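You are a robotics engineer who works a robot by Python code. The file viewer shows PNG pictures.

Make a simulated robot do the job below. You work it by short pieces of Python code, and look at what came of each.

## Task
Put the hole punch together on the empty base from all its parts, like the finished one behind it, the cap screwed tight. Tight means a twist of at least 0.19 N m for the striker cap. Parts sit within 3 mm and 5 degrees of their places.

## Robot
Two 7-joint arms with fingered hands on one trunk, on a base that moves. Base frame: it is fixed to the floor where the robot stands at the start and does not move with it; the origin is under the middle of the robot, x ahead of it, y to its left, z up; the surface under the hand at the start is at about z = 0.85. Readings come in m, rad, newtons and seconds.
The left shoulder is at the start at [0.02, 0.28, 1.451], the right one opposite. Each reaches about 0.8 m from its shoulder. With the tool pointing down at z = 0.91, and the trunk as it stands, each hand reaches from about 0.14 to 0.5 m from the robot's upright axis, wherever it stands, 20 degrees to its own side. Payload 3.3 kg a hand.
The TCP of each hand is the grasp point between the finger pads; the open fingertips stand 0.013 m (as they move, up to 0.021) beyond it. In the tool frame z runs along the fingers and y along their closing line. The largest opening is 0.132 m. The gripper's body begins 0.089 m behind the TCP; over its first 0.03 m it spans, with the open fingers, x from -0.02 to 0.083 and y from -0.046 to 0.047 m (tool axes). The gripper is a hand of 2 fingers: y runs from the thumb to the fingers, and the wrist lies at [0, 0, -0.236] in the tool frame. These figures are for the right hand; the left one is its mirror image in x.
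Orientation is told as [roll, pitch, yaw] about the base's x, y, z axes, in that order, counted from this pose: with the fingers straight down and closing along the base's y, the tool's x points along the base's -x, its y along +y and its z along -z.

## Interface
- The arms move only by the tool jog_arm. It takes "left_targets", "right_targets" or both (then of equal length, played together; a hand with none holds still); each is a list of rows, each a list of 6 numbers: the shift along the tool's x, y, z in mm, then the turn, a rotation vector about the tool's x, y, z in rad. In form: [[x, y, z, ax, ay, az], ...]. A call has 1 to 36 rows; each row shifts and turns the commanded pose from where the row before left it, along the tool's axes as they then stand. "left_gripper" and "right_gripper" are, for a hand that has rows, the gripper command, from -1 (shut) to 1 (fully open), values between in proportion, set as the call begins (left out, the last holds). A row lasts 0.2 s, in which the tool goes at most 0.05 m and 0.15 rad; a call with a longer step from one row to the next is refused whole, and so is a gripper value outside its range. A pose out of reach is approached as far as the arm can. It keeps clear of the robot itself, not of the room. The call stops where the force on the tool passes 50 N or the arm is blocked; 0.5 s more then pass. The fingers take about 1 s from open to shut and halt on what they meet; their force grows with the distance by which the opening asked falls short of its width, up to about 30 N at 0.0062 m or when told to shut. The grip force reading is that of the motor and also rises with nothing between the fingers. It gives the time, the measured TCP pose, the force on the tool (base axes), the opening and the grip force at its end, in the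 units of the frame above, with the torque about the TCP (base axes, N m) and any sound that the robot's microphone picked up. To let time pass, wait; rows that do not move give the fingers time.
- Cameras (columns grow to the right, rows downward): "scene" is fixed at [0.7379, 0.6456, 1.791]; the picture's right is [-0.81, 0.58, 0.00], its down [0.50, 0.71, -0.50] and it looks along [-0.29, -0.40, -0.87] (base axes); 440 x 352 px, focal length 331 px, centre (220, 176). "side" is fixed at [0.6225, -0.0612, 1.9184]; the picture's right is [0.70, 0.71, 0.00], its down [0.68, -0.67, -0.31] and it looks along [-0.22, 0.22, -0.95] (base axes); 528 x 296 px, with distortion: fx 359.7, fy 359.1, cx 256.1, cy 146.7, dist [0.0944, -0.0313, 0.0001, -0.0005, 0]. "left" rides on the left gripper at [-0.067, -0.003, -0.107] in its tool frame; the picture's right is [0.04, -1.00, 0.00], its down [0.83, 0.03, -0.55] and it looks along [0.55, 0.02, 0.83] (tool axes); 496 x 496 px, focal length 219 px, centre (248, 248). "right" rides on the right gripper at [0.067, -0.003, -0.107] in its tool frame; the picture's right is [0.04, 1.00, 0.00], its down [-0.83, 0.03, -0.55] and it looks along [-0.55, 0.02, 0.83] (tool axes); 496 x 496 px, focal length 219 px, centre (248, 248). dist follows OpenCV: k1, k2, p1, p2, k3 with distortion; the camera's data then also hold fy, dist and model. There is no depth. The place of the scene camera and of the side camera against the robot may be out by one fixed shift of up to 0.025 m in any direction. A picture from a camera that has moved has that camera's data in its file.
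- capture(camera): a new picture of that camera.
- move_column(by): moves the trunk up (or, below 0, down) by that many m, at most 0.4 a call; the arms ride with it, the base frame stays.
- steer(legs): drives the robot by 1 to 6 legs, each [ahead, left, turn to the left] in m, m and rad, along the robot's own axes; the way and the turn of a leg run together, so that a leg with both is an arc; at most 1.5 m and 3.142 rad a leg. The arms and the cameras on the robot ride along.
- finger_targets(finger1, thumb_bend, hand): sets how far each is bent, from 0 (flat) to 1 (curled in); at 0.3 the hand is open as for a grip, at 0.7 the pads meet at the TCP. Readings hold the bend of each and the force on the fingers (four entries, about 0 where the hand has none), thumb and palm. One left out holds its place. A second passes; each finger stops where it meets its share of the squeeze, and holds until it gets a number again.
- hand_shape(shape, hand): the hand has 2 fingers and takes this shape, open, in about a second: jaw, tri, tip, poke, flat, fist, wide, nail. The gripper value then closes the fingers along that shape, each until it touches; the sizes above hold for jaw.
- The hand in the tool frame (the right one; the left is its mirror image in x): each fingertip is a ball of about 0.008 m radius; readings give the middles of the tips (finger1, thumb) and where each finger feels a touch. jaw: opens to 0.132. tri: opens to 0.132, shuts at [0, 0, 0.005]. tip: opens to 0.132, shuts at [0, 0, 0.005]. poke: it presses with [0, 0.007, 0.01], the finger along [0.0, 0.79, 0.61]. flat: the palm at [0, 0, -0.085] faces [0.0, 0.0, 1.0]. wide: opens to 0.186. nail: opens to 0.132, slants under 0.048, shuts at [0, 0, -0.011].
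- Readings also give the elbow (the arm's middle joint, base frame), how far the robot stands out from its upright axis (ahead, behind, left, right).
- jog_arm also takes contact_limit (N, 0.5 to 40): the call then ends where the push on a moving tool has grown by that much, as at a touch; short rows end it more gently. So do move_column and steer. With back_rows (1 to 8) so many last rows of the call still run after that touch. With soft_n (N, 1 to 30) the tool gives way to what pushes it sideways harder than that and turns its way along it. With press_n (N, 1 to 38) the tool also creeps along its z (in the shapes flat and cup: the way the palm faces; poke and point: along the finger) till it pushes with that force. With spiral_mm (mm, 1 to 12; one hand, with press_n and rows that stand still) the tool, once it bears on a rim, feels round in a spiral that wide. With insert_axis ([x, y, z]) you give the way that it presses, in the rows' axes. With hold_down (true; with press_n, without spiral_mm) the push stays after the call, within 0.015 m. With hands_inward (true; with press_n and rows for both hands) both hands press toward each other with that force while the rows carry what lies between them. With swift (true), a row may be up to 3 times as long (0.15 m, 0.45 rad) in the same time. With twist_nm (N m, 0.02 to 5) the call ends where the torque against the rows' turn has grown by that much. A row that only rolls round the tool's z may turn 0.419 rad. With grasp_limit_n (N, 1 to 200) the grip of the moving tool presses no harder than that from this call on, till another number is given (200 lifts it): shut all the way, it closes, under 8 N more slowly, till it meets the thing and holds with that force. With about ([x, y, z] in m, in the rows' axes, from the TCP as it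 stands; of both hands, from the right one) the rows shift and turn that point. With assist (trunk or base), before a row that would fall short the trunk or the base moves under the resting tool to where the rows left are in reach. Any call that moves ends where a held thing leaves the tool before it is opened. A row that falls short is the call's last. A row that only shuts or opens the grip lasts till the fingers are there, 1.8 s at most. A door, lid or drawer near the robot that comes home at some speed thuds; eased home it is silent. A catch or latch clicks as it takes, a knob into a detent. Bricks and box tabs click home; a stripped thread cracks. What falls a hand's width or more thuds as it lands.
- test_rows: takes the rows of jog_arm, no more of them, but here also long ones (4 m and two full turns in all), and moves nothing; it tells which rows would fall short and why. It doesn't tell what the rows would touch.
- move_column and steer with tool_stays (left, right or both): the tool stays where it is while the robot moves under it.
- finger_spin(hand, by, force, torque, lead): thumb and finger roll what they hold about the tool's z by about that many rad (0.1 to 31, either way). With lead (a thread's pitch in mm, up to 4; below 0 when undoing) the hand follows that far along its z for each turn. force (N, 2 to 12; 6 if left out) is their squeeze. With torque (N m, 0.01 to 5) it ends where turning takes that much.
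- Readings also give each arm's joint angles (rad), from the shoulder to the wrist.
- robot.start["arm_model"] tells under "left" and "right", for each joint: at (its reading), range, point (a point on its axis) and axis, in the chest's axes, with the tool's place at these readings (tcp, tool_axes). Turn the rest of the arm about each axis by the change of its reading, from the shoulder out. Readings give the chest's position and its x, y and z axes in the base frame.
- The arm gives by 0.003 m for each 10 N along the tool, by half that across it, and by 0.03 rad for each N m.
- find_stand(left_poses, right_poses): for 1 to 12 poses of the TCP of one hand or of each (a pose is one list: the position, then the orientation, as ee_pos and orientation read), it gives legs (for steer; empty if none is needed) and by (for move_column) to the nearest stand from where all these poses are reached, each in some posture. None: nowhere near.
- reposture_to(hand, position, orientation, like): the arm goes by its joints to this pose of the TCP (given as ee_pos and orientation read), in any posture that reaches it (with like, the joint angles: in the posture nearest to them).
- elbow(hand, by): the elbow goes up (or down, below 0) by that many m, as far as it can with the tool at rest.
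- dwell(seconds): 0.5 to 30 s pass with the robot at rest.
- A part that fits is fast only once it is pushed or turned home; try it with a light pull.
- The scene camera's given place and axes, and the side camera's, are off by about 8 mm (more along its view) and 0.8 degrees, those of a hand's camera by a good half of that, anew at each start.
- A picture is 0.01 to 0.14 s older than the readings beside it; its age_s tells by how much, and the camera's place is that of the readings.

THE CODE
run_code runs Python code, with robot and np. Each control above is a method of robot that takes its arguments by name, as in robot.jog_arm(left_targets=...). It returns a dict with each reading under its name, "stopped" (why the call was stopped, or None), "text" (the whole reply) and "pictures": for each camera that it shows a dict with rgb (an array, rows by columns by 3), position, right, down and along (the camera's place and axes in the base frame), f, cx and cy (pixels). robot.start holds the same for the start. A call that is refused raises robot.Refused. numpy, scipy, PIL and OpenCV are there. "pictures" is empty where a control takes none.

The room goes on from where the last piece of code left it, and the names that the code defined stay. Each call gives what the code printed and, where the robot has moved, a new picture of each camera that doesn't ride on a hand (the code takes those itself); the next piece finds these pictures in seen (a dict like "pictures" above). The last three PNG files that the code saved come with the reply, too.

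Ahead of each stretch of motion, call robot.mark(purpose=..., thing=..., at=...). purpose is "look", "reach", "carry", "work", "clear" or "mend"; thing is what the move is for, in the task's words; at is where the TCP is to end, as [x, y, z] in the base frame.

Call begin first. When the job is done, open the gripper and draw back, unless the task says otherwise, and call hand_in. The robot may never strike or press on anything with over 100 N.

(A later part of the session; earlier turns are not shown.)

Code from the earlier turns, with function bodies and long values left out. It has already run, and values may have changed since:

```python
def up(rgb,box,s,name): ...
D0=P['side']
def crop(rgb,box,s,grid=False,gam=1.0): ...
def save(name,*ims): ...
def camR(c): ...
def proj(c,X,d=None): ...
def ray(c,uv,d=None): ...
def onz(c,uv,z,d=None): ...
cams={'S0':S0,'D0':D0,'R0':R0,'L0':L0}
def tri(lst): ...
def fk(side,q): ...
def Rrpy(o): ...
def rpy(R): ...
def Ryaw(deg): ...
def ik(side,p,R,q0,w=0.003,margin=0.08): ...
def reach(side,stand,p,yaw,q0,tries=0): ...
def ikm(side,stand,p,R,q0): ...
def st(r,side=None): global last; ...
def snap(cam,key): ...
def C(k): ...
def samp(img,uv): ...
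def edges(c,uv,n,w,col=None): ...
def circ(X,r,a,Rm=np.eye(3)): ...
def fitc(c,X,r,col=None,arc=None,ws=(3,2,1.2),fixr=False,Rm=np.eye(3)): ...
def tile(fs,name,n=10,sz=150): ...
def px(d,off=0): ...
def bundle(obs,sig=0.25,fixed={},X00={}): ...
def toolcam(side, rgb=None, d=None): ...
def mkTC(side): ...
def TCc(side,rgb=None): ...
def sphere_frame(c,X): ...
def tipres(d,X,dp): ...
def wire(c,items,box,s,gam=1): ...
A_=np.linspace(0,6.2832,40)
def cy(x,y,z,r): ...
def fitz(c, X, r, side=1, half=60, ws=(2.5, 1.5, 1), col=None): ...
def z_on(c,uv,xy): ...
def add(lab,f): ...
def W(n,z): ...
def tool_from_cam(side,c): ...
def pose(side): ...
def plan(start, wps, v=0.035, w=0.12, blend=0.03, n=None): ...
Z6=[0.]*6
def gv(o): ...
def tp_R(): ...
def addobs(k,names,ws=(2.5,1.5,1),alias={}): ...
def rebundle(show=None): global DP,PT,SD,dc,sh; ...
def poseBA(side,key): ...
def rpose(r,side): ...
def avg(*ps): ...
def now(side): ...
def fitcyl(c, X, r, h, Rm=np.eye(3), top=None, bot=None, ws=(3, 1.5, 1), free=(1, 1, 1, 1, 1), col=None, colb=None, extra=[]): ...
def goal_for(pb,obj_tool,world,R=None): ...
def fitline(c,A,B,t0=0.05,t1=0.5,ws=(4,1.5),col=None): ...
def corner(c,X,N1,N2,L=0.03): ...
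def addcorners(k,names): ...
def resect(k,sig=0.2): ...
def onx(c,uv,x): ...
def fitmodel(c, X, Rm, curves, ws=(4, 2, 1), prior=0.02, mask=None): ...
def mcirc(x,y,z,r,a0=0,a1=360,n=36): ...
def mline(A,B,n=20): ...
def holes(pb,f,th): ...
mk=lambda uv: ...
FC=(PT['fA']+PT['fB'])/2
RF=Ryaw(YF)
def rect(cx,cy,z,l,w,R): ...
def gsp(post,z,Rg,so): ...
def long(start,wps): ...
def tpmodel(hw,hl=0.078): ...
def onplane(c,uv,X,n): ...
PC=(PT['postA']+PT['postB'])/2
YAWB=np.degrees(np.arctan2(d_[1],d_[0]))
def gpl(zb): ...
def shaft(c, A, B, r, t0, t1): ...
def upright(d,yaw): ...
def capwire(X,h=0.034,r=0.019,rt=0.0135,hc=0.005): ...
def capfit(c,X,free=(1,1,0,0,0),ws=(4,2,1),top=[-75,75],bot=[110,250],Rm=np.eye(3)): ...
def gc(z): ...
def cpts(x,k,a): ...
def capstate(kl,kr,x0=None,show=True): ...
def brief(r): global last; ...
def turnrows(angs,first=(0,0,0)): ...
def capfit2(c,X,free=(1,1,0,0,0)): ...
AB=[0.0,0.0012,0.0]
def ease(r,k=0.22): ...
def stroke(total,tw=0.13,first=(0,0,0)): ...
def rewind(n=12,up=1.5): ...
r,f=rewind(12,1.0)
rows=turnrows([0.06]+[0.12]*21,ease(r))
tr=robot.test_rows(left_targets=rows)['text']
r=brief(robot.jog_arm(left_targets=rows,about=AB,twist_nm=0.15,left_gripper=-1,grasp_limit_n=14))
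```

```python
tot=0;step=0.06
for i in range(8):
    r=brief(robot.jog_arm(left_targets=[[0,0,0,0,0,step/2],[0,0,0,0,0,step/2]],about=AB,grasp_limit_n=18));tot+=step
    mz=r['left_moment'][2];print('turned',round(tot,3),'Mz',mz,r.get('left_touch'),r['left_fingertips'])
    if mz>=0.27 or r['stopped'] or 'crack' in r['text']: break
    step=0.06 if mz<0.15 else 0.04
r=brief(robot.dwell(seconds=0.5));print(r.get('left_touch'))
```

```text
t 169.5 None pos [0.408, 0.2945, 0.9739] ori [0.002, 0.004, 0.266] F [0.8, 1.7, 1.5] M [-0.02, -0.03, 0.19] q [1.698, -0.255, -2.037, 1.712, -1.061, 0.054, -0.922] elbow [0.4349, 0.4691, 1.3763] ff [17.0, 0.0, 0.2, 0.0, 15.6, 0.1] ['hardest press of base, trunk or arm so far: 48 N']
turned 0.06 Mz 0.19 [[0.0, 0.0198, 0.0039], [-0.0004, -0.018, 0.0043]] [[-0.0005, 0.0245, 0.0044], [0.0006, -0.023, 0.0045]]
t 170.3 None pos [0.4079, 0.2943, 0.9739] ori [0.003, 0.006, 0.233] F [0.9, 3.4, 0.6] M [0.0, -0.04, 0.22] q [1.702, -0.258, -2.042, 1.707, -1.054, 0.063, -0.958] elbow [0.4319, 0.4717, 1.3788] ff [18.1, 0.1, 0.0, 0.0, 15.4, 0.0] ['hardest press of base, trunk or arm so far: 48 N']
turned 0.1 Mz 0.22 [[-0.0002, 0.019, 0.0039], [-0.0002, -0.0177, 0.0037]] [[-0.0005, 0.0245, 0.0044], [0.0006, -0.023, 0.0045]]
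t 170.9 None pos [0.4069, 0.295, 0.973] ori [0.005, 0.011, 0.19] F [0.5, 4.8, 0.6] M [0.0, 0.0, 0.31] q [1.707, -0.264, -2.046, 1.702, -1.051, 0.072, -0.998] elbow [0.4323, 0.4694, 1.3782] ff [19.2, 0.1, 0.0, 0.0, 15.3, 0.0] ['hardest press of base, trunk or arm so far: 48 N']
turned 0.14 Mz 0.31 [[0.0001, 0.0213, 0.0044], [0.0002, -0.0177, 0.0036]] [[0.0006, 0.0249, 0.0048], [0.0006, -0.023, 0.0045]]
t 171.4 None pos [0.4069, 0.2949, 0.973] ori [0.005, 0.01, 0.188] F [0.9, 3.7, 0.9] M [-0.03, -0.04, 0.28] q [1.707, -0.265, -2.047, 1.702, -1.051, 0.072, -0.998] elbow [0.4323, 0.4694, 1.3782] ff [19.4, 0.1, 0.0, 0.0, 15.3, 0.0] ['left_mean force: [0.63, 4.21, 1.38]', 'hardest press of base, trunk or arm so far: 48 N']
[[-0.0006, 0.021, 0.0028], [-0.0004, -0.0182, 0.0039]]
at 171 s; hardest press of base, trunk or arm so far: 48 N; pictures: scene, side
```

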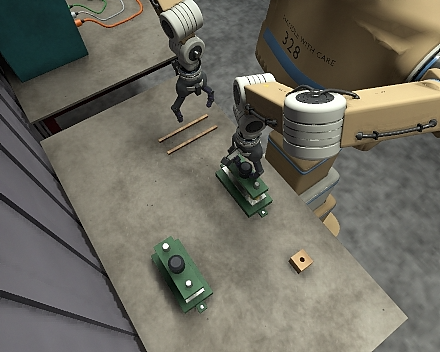

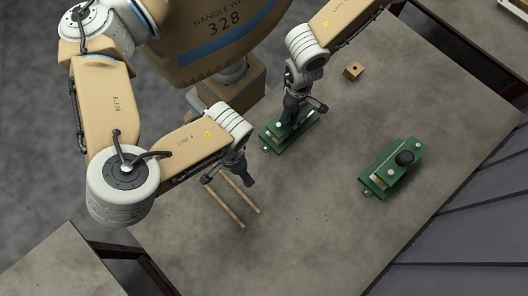

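```python
robot.mark(purpose='clear',thing='striker cap',at=[0.42,0.52,1.06])
p=now('left')
rows=[Z6,Z6,Z6]+plan(p,[(p[0]+[0,0,0.045],None)],v=0.025)
r=brief(robot.jog_arm(left_targets=rows,left_gripper=gv(0.049)))
L49=snap('left','L49')
p=now('left')
rows=plan(p,[(p[0]+[0,0.02,0.03],None),([0.43,0.52,1.06],None)],v=0.04)
tr=robot.test_rows(left_targets=rows)['text'];assert tr.startswith('every'),tr
r=brief(robot.jog_arm(left_targets=rows,left_gripper=1));print(r['left_opening'],r['right_opening'])
capstate('L50','R32',x0=951,show=False)
save('a.png',crop(L49['rgb'],(110,100,380,300),4,20,0.7),crop(cams['R32']['rgb'],(210,250,310,430),5,10,0.7))
save('b.png',crop(cams['L50']['rgb'],(0,0,496,496),2,50,0.7))
```

```text
t 174.1 None pos [0.4088, 0.2947, 1.0191] ori [0.002, 0.005, 0.178] F [-0.3, -1.2, 0.2] M [0.0, -0.01, 0.0] q [1.813, -0.223, -1.946, 1.787, -1.103, 0.141, -0.962] elbow [0.4319, 0.4771, 1.4099] ff [0.0, 0.0, 0.1, 0.0, 0.0, 0.0] ['hardest press of base, trunk or arm so far: 48 N']
t 177.0 None pos [0.4299, 0.5203, 1.0603] ori [0.001, 0.01, 0.179] F [0.1, 0.1, -0.8] M [-0.02, 0.01, 0.03] q [1.997, 0.565, -2.077, 2.297, -1.14, 0.101, -1.3] elbow [0.4, 0.7039, 1.4487] ff [0.0, 0.0, 0.0, 0.0, 0.0, 0.1] ['hardest press of base, trunk or arm so far: 48 N']
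0.1315 0.0838
R32 postA [-0.8178 -0.4965  0.    ] 15.7
R32 [-0.0007  0.0002 -0.0001 -0.0002 -0.0004  0.0002] 0.38138011649289866
cap bottom by hand 951 by right camera [406.3 295.7 951. ] boss [406.9 295.7 960.3]
at 177 s; hardest press of base, trunk or arm so far: 48 N; pictures: scene, side, a.png, b.png
```

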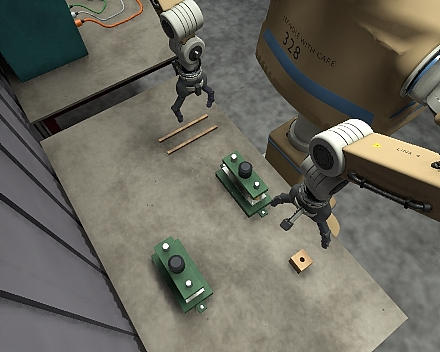

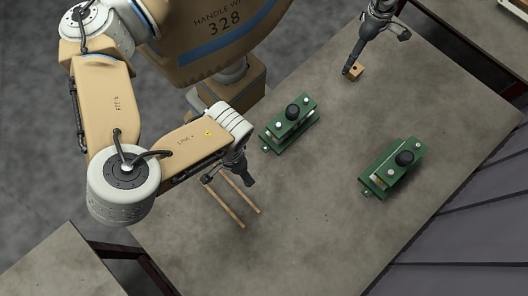

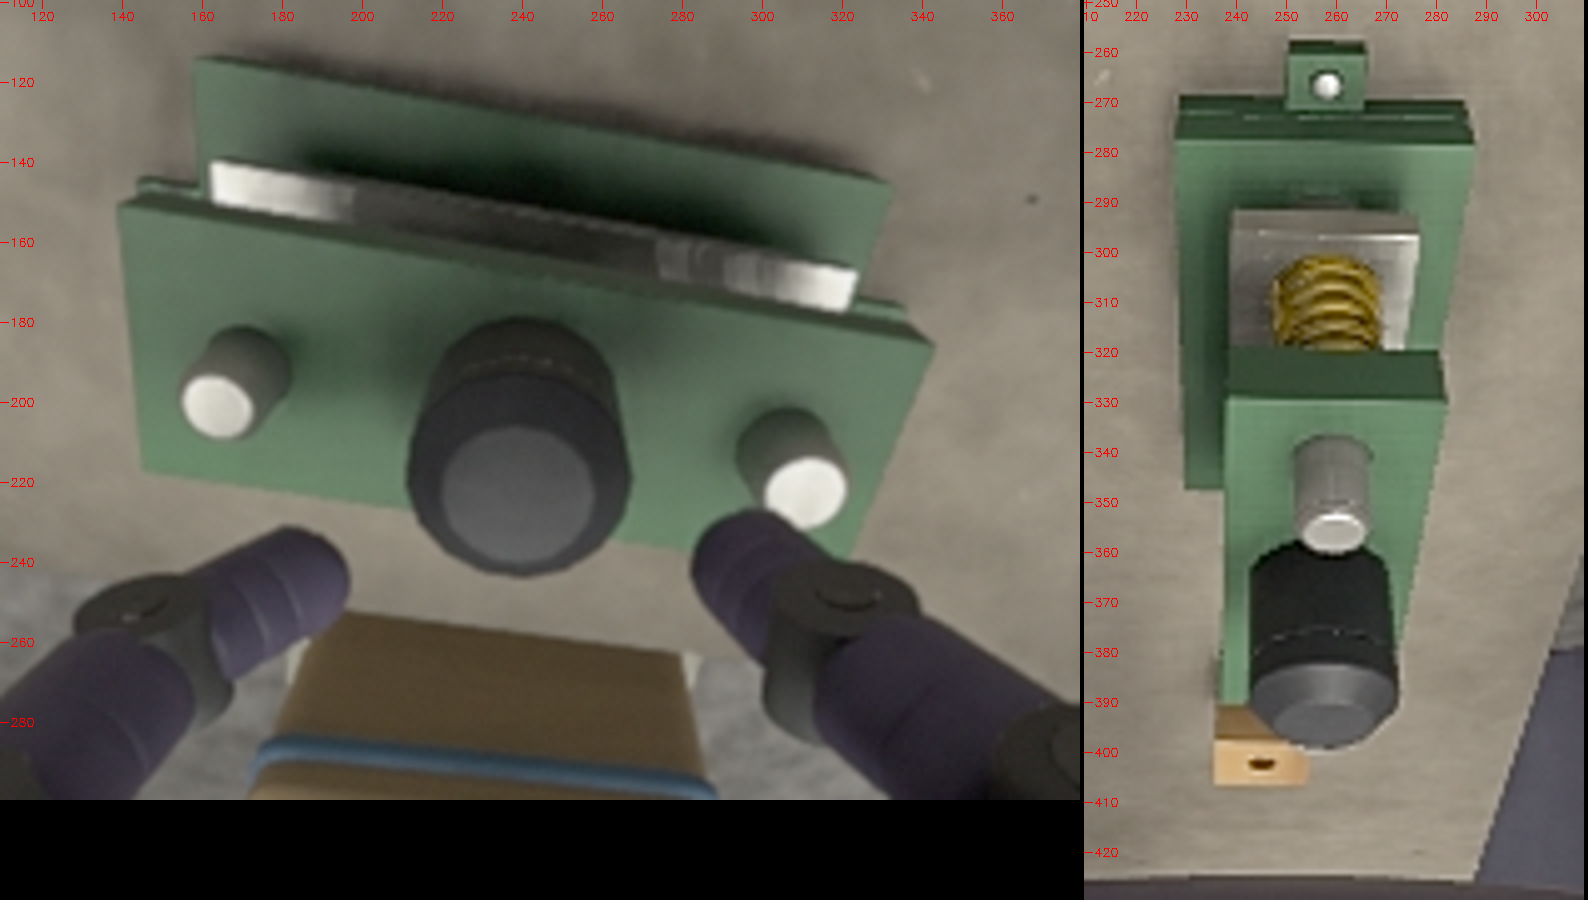

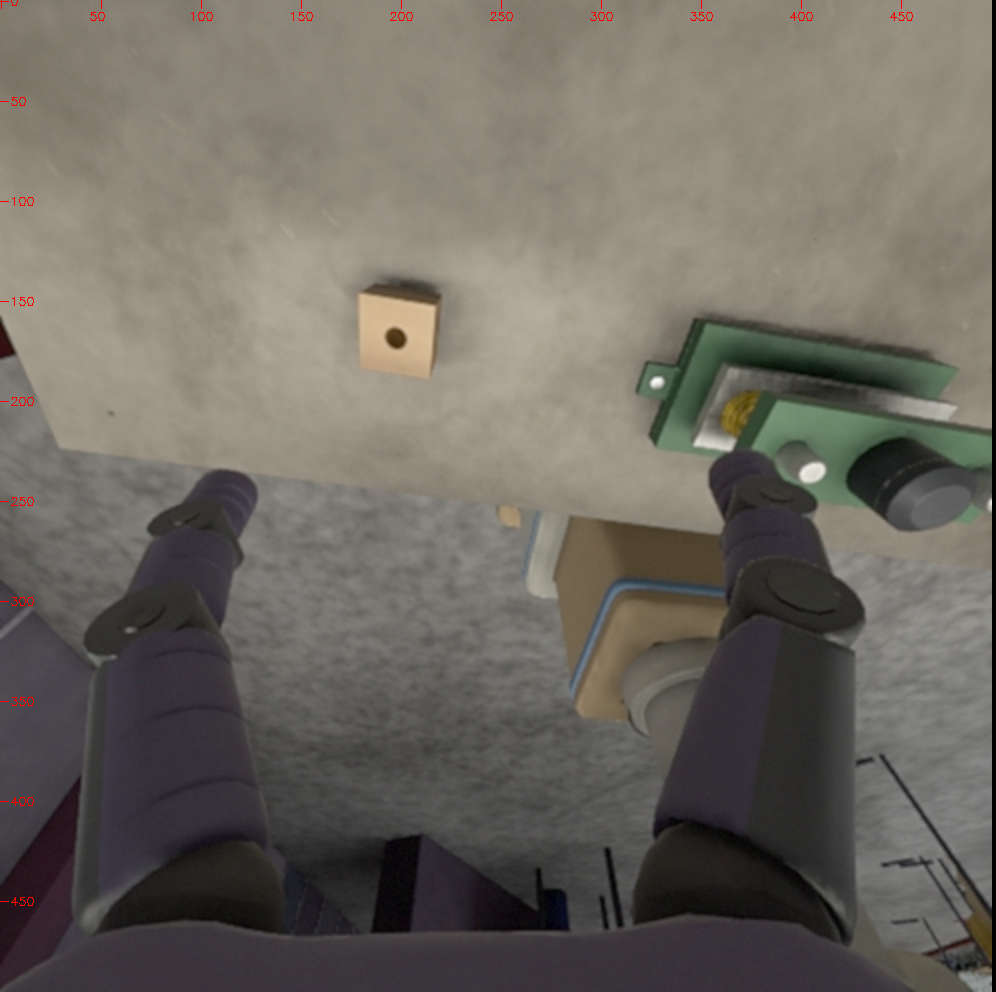

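```python
def model(cx,cy_,R):
    o=[rect(cx,cy_,0.8965,.078,.027,R),rect(cx,cy_,0.9503,.078,.027,R),rect(cx,cy_,0.8705,.09,.045,R),circ([cx,cy_,0.9828],0.01945,A_)]
    for s_ in (1,-1): o.append(circ(np.array([cx,cy_,0.8965])+R@[s_*0.055,0,0],0.016,A_))
    return o
addobs('L50',['postB','scrB'],ws=(4,2,1));resect('L50')
save('a.png',wire(C('L50'),model(PC[0],PC[1],Ryaw(YAWB)),(310,150,496,275),5,0.7),wire(C('L37'),model(FC[0],FC[1],RF),(135,295,240,435),6,0.6))
Dn=robot.capture(camera='side')['pictures']['side']['rgb']
save('b.png',crop(D0['rgb'],(165,45,440,275),3),crop(Dn,(165,45,440,275),3))
```

```text
L50 postB [0.356  1.0091 0.    ] 12.0
L50 scrB [0.396  0.7059 0.    ] 8.6
L50 [ 0.0004  0.0004 -0.0003 -0.0004  0.0003  0.    ] 0.3272324215155656
at 177 s; hardest press of base, trunk or arm so far: 48 N; pictures: a.png, b.png
```

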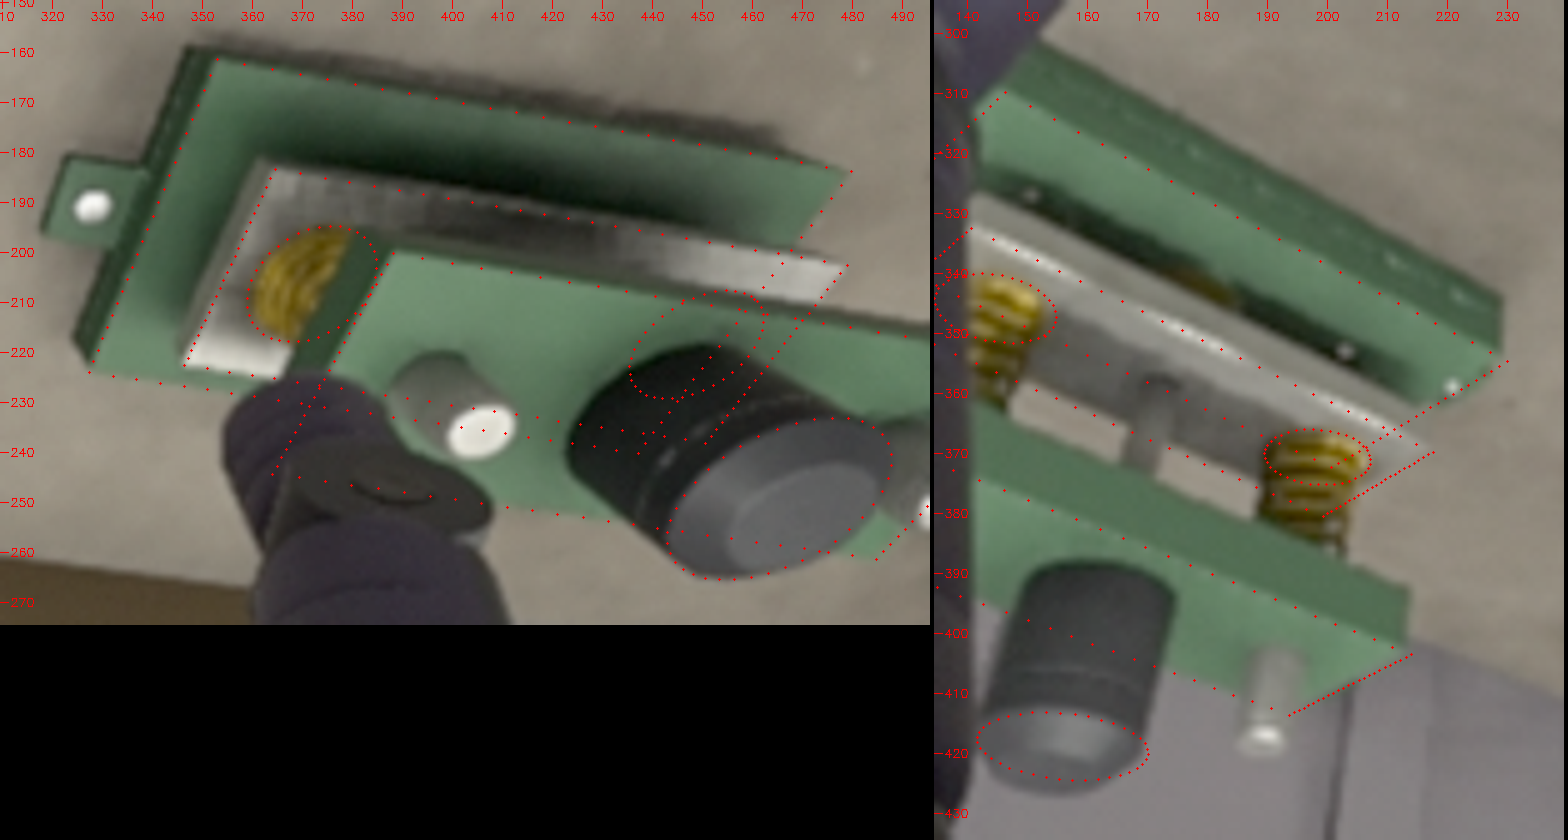

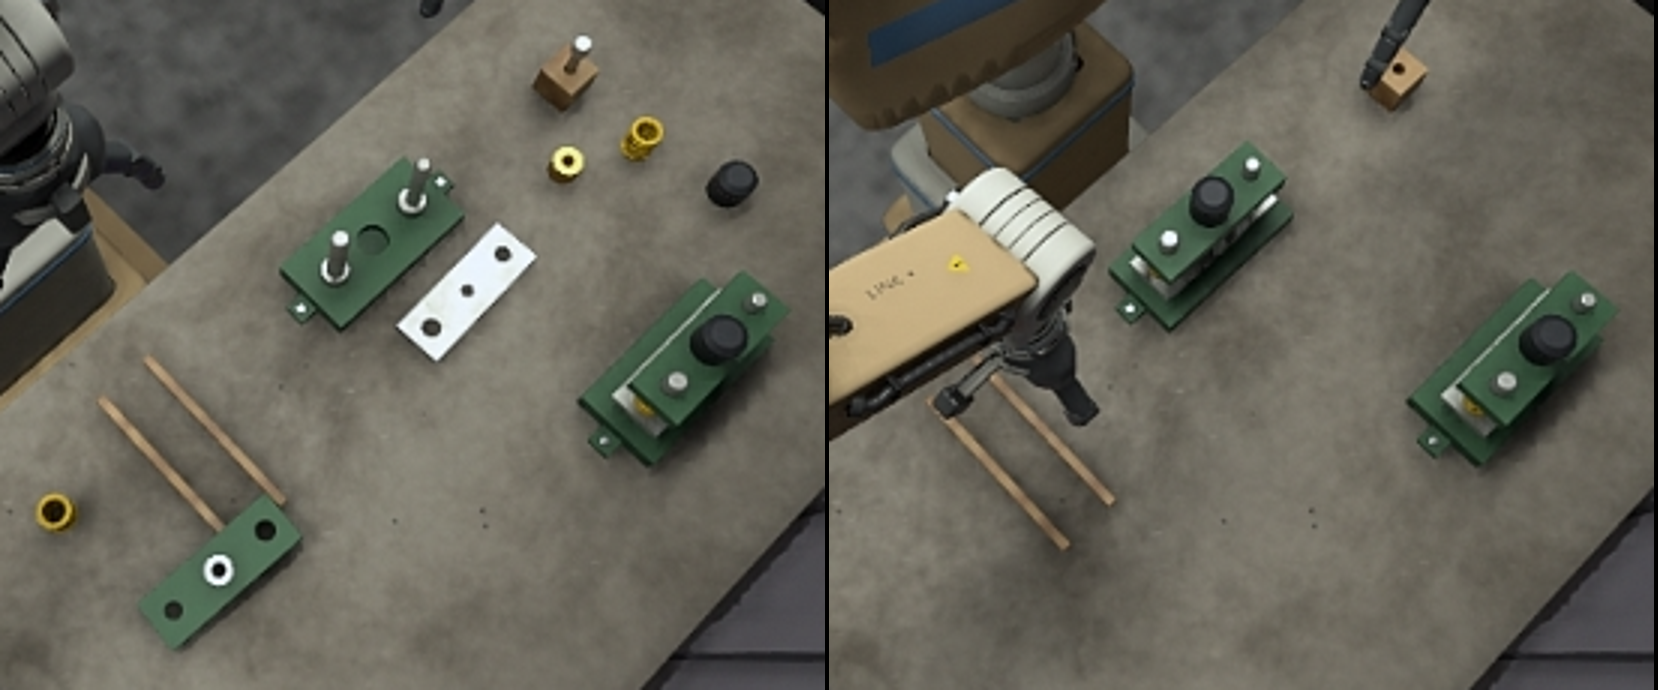

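Request:
hand_in()

```text
Handed in.
```

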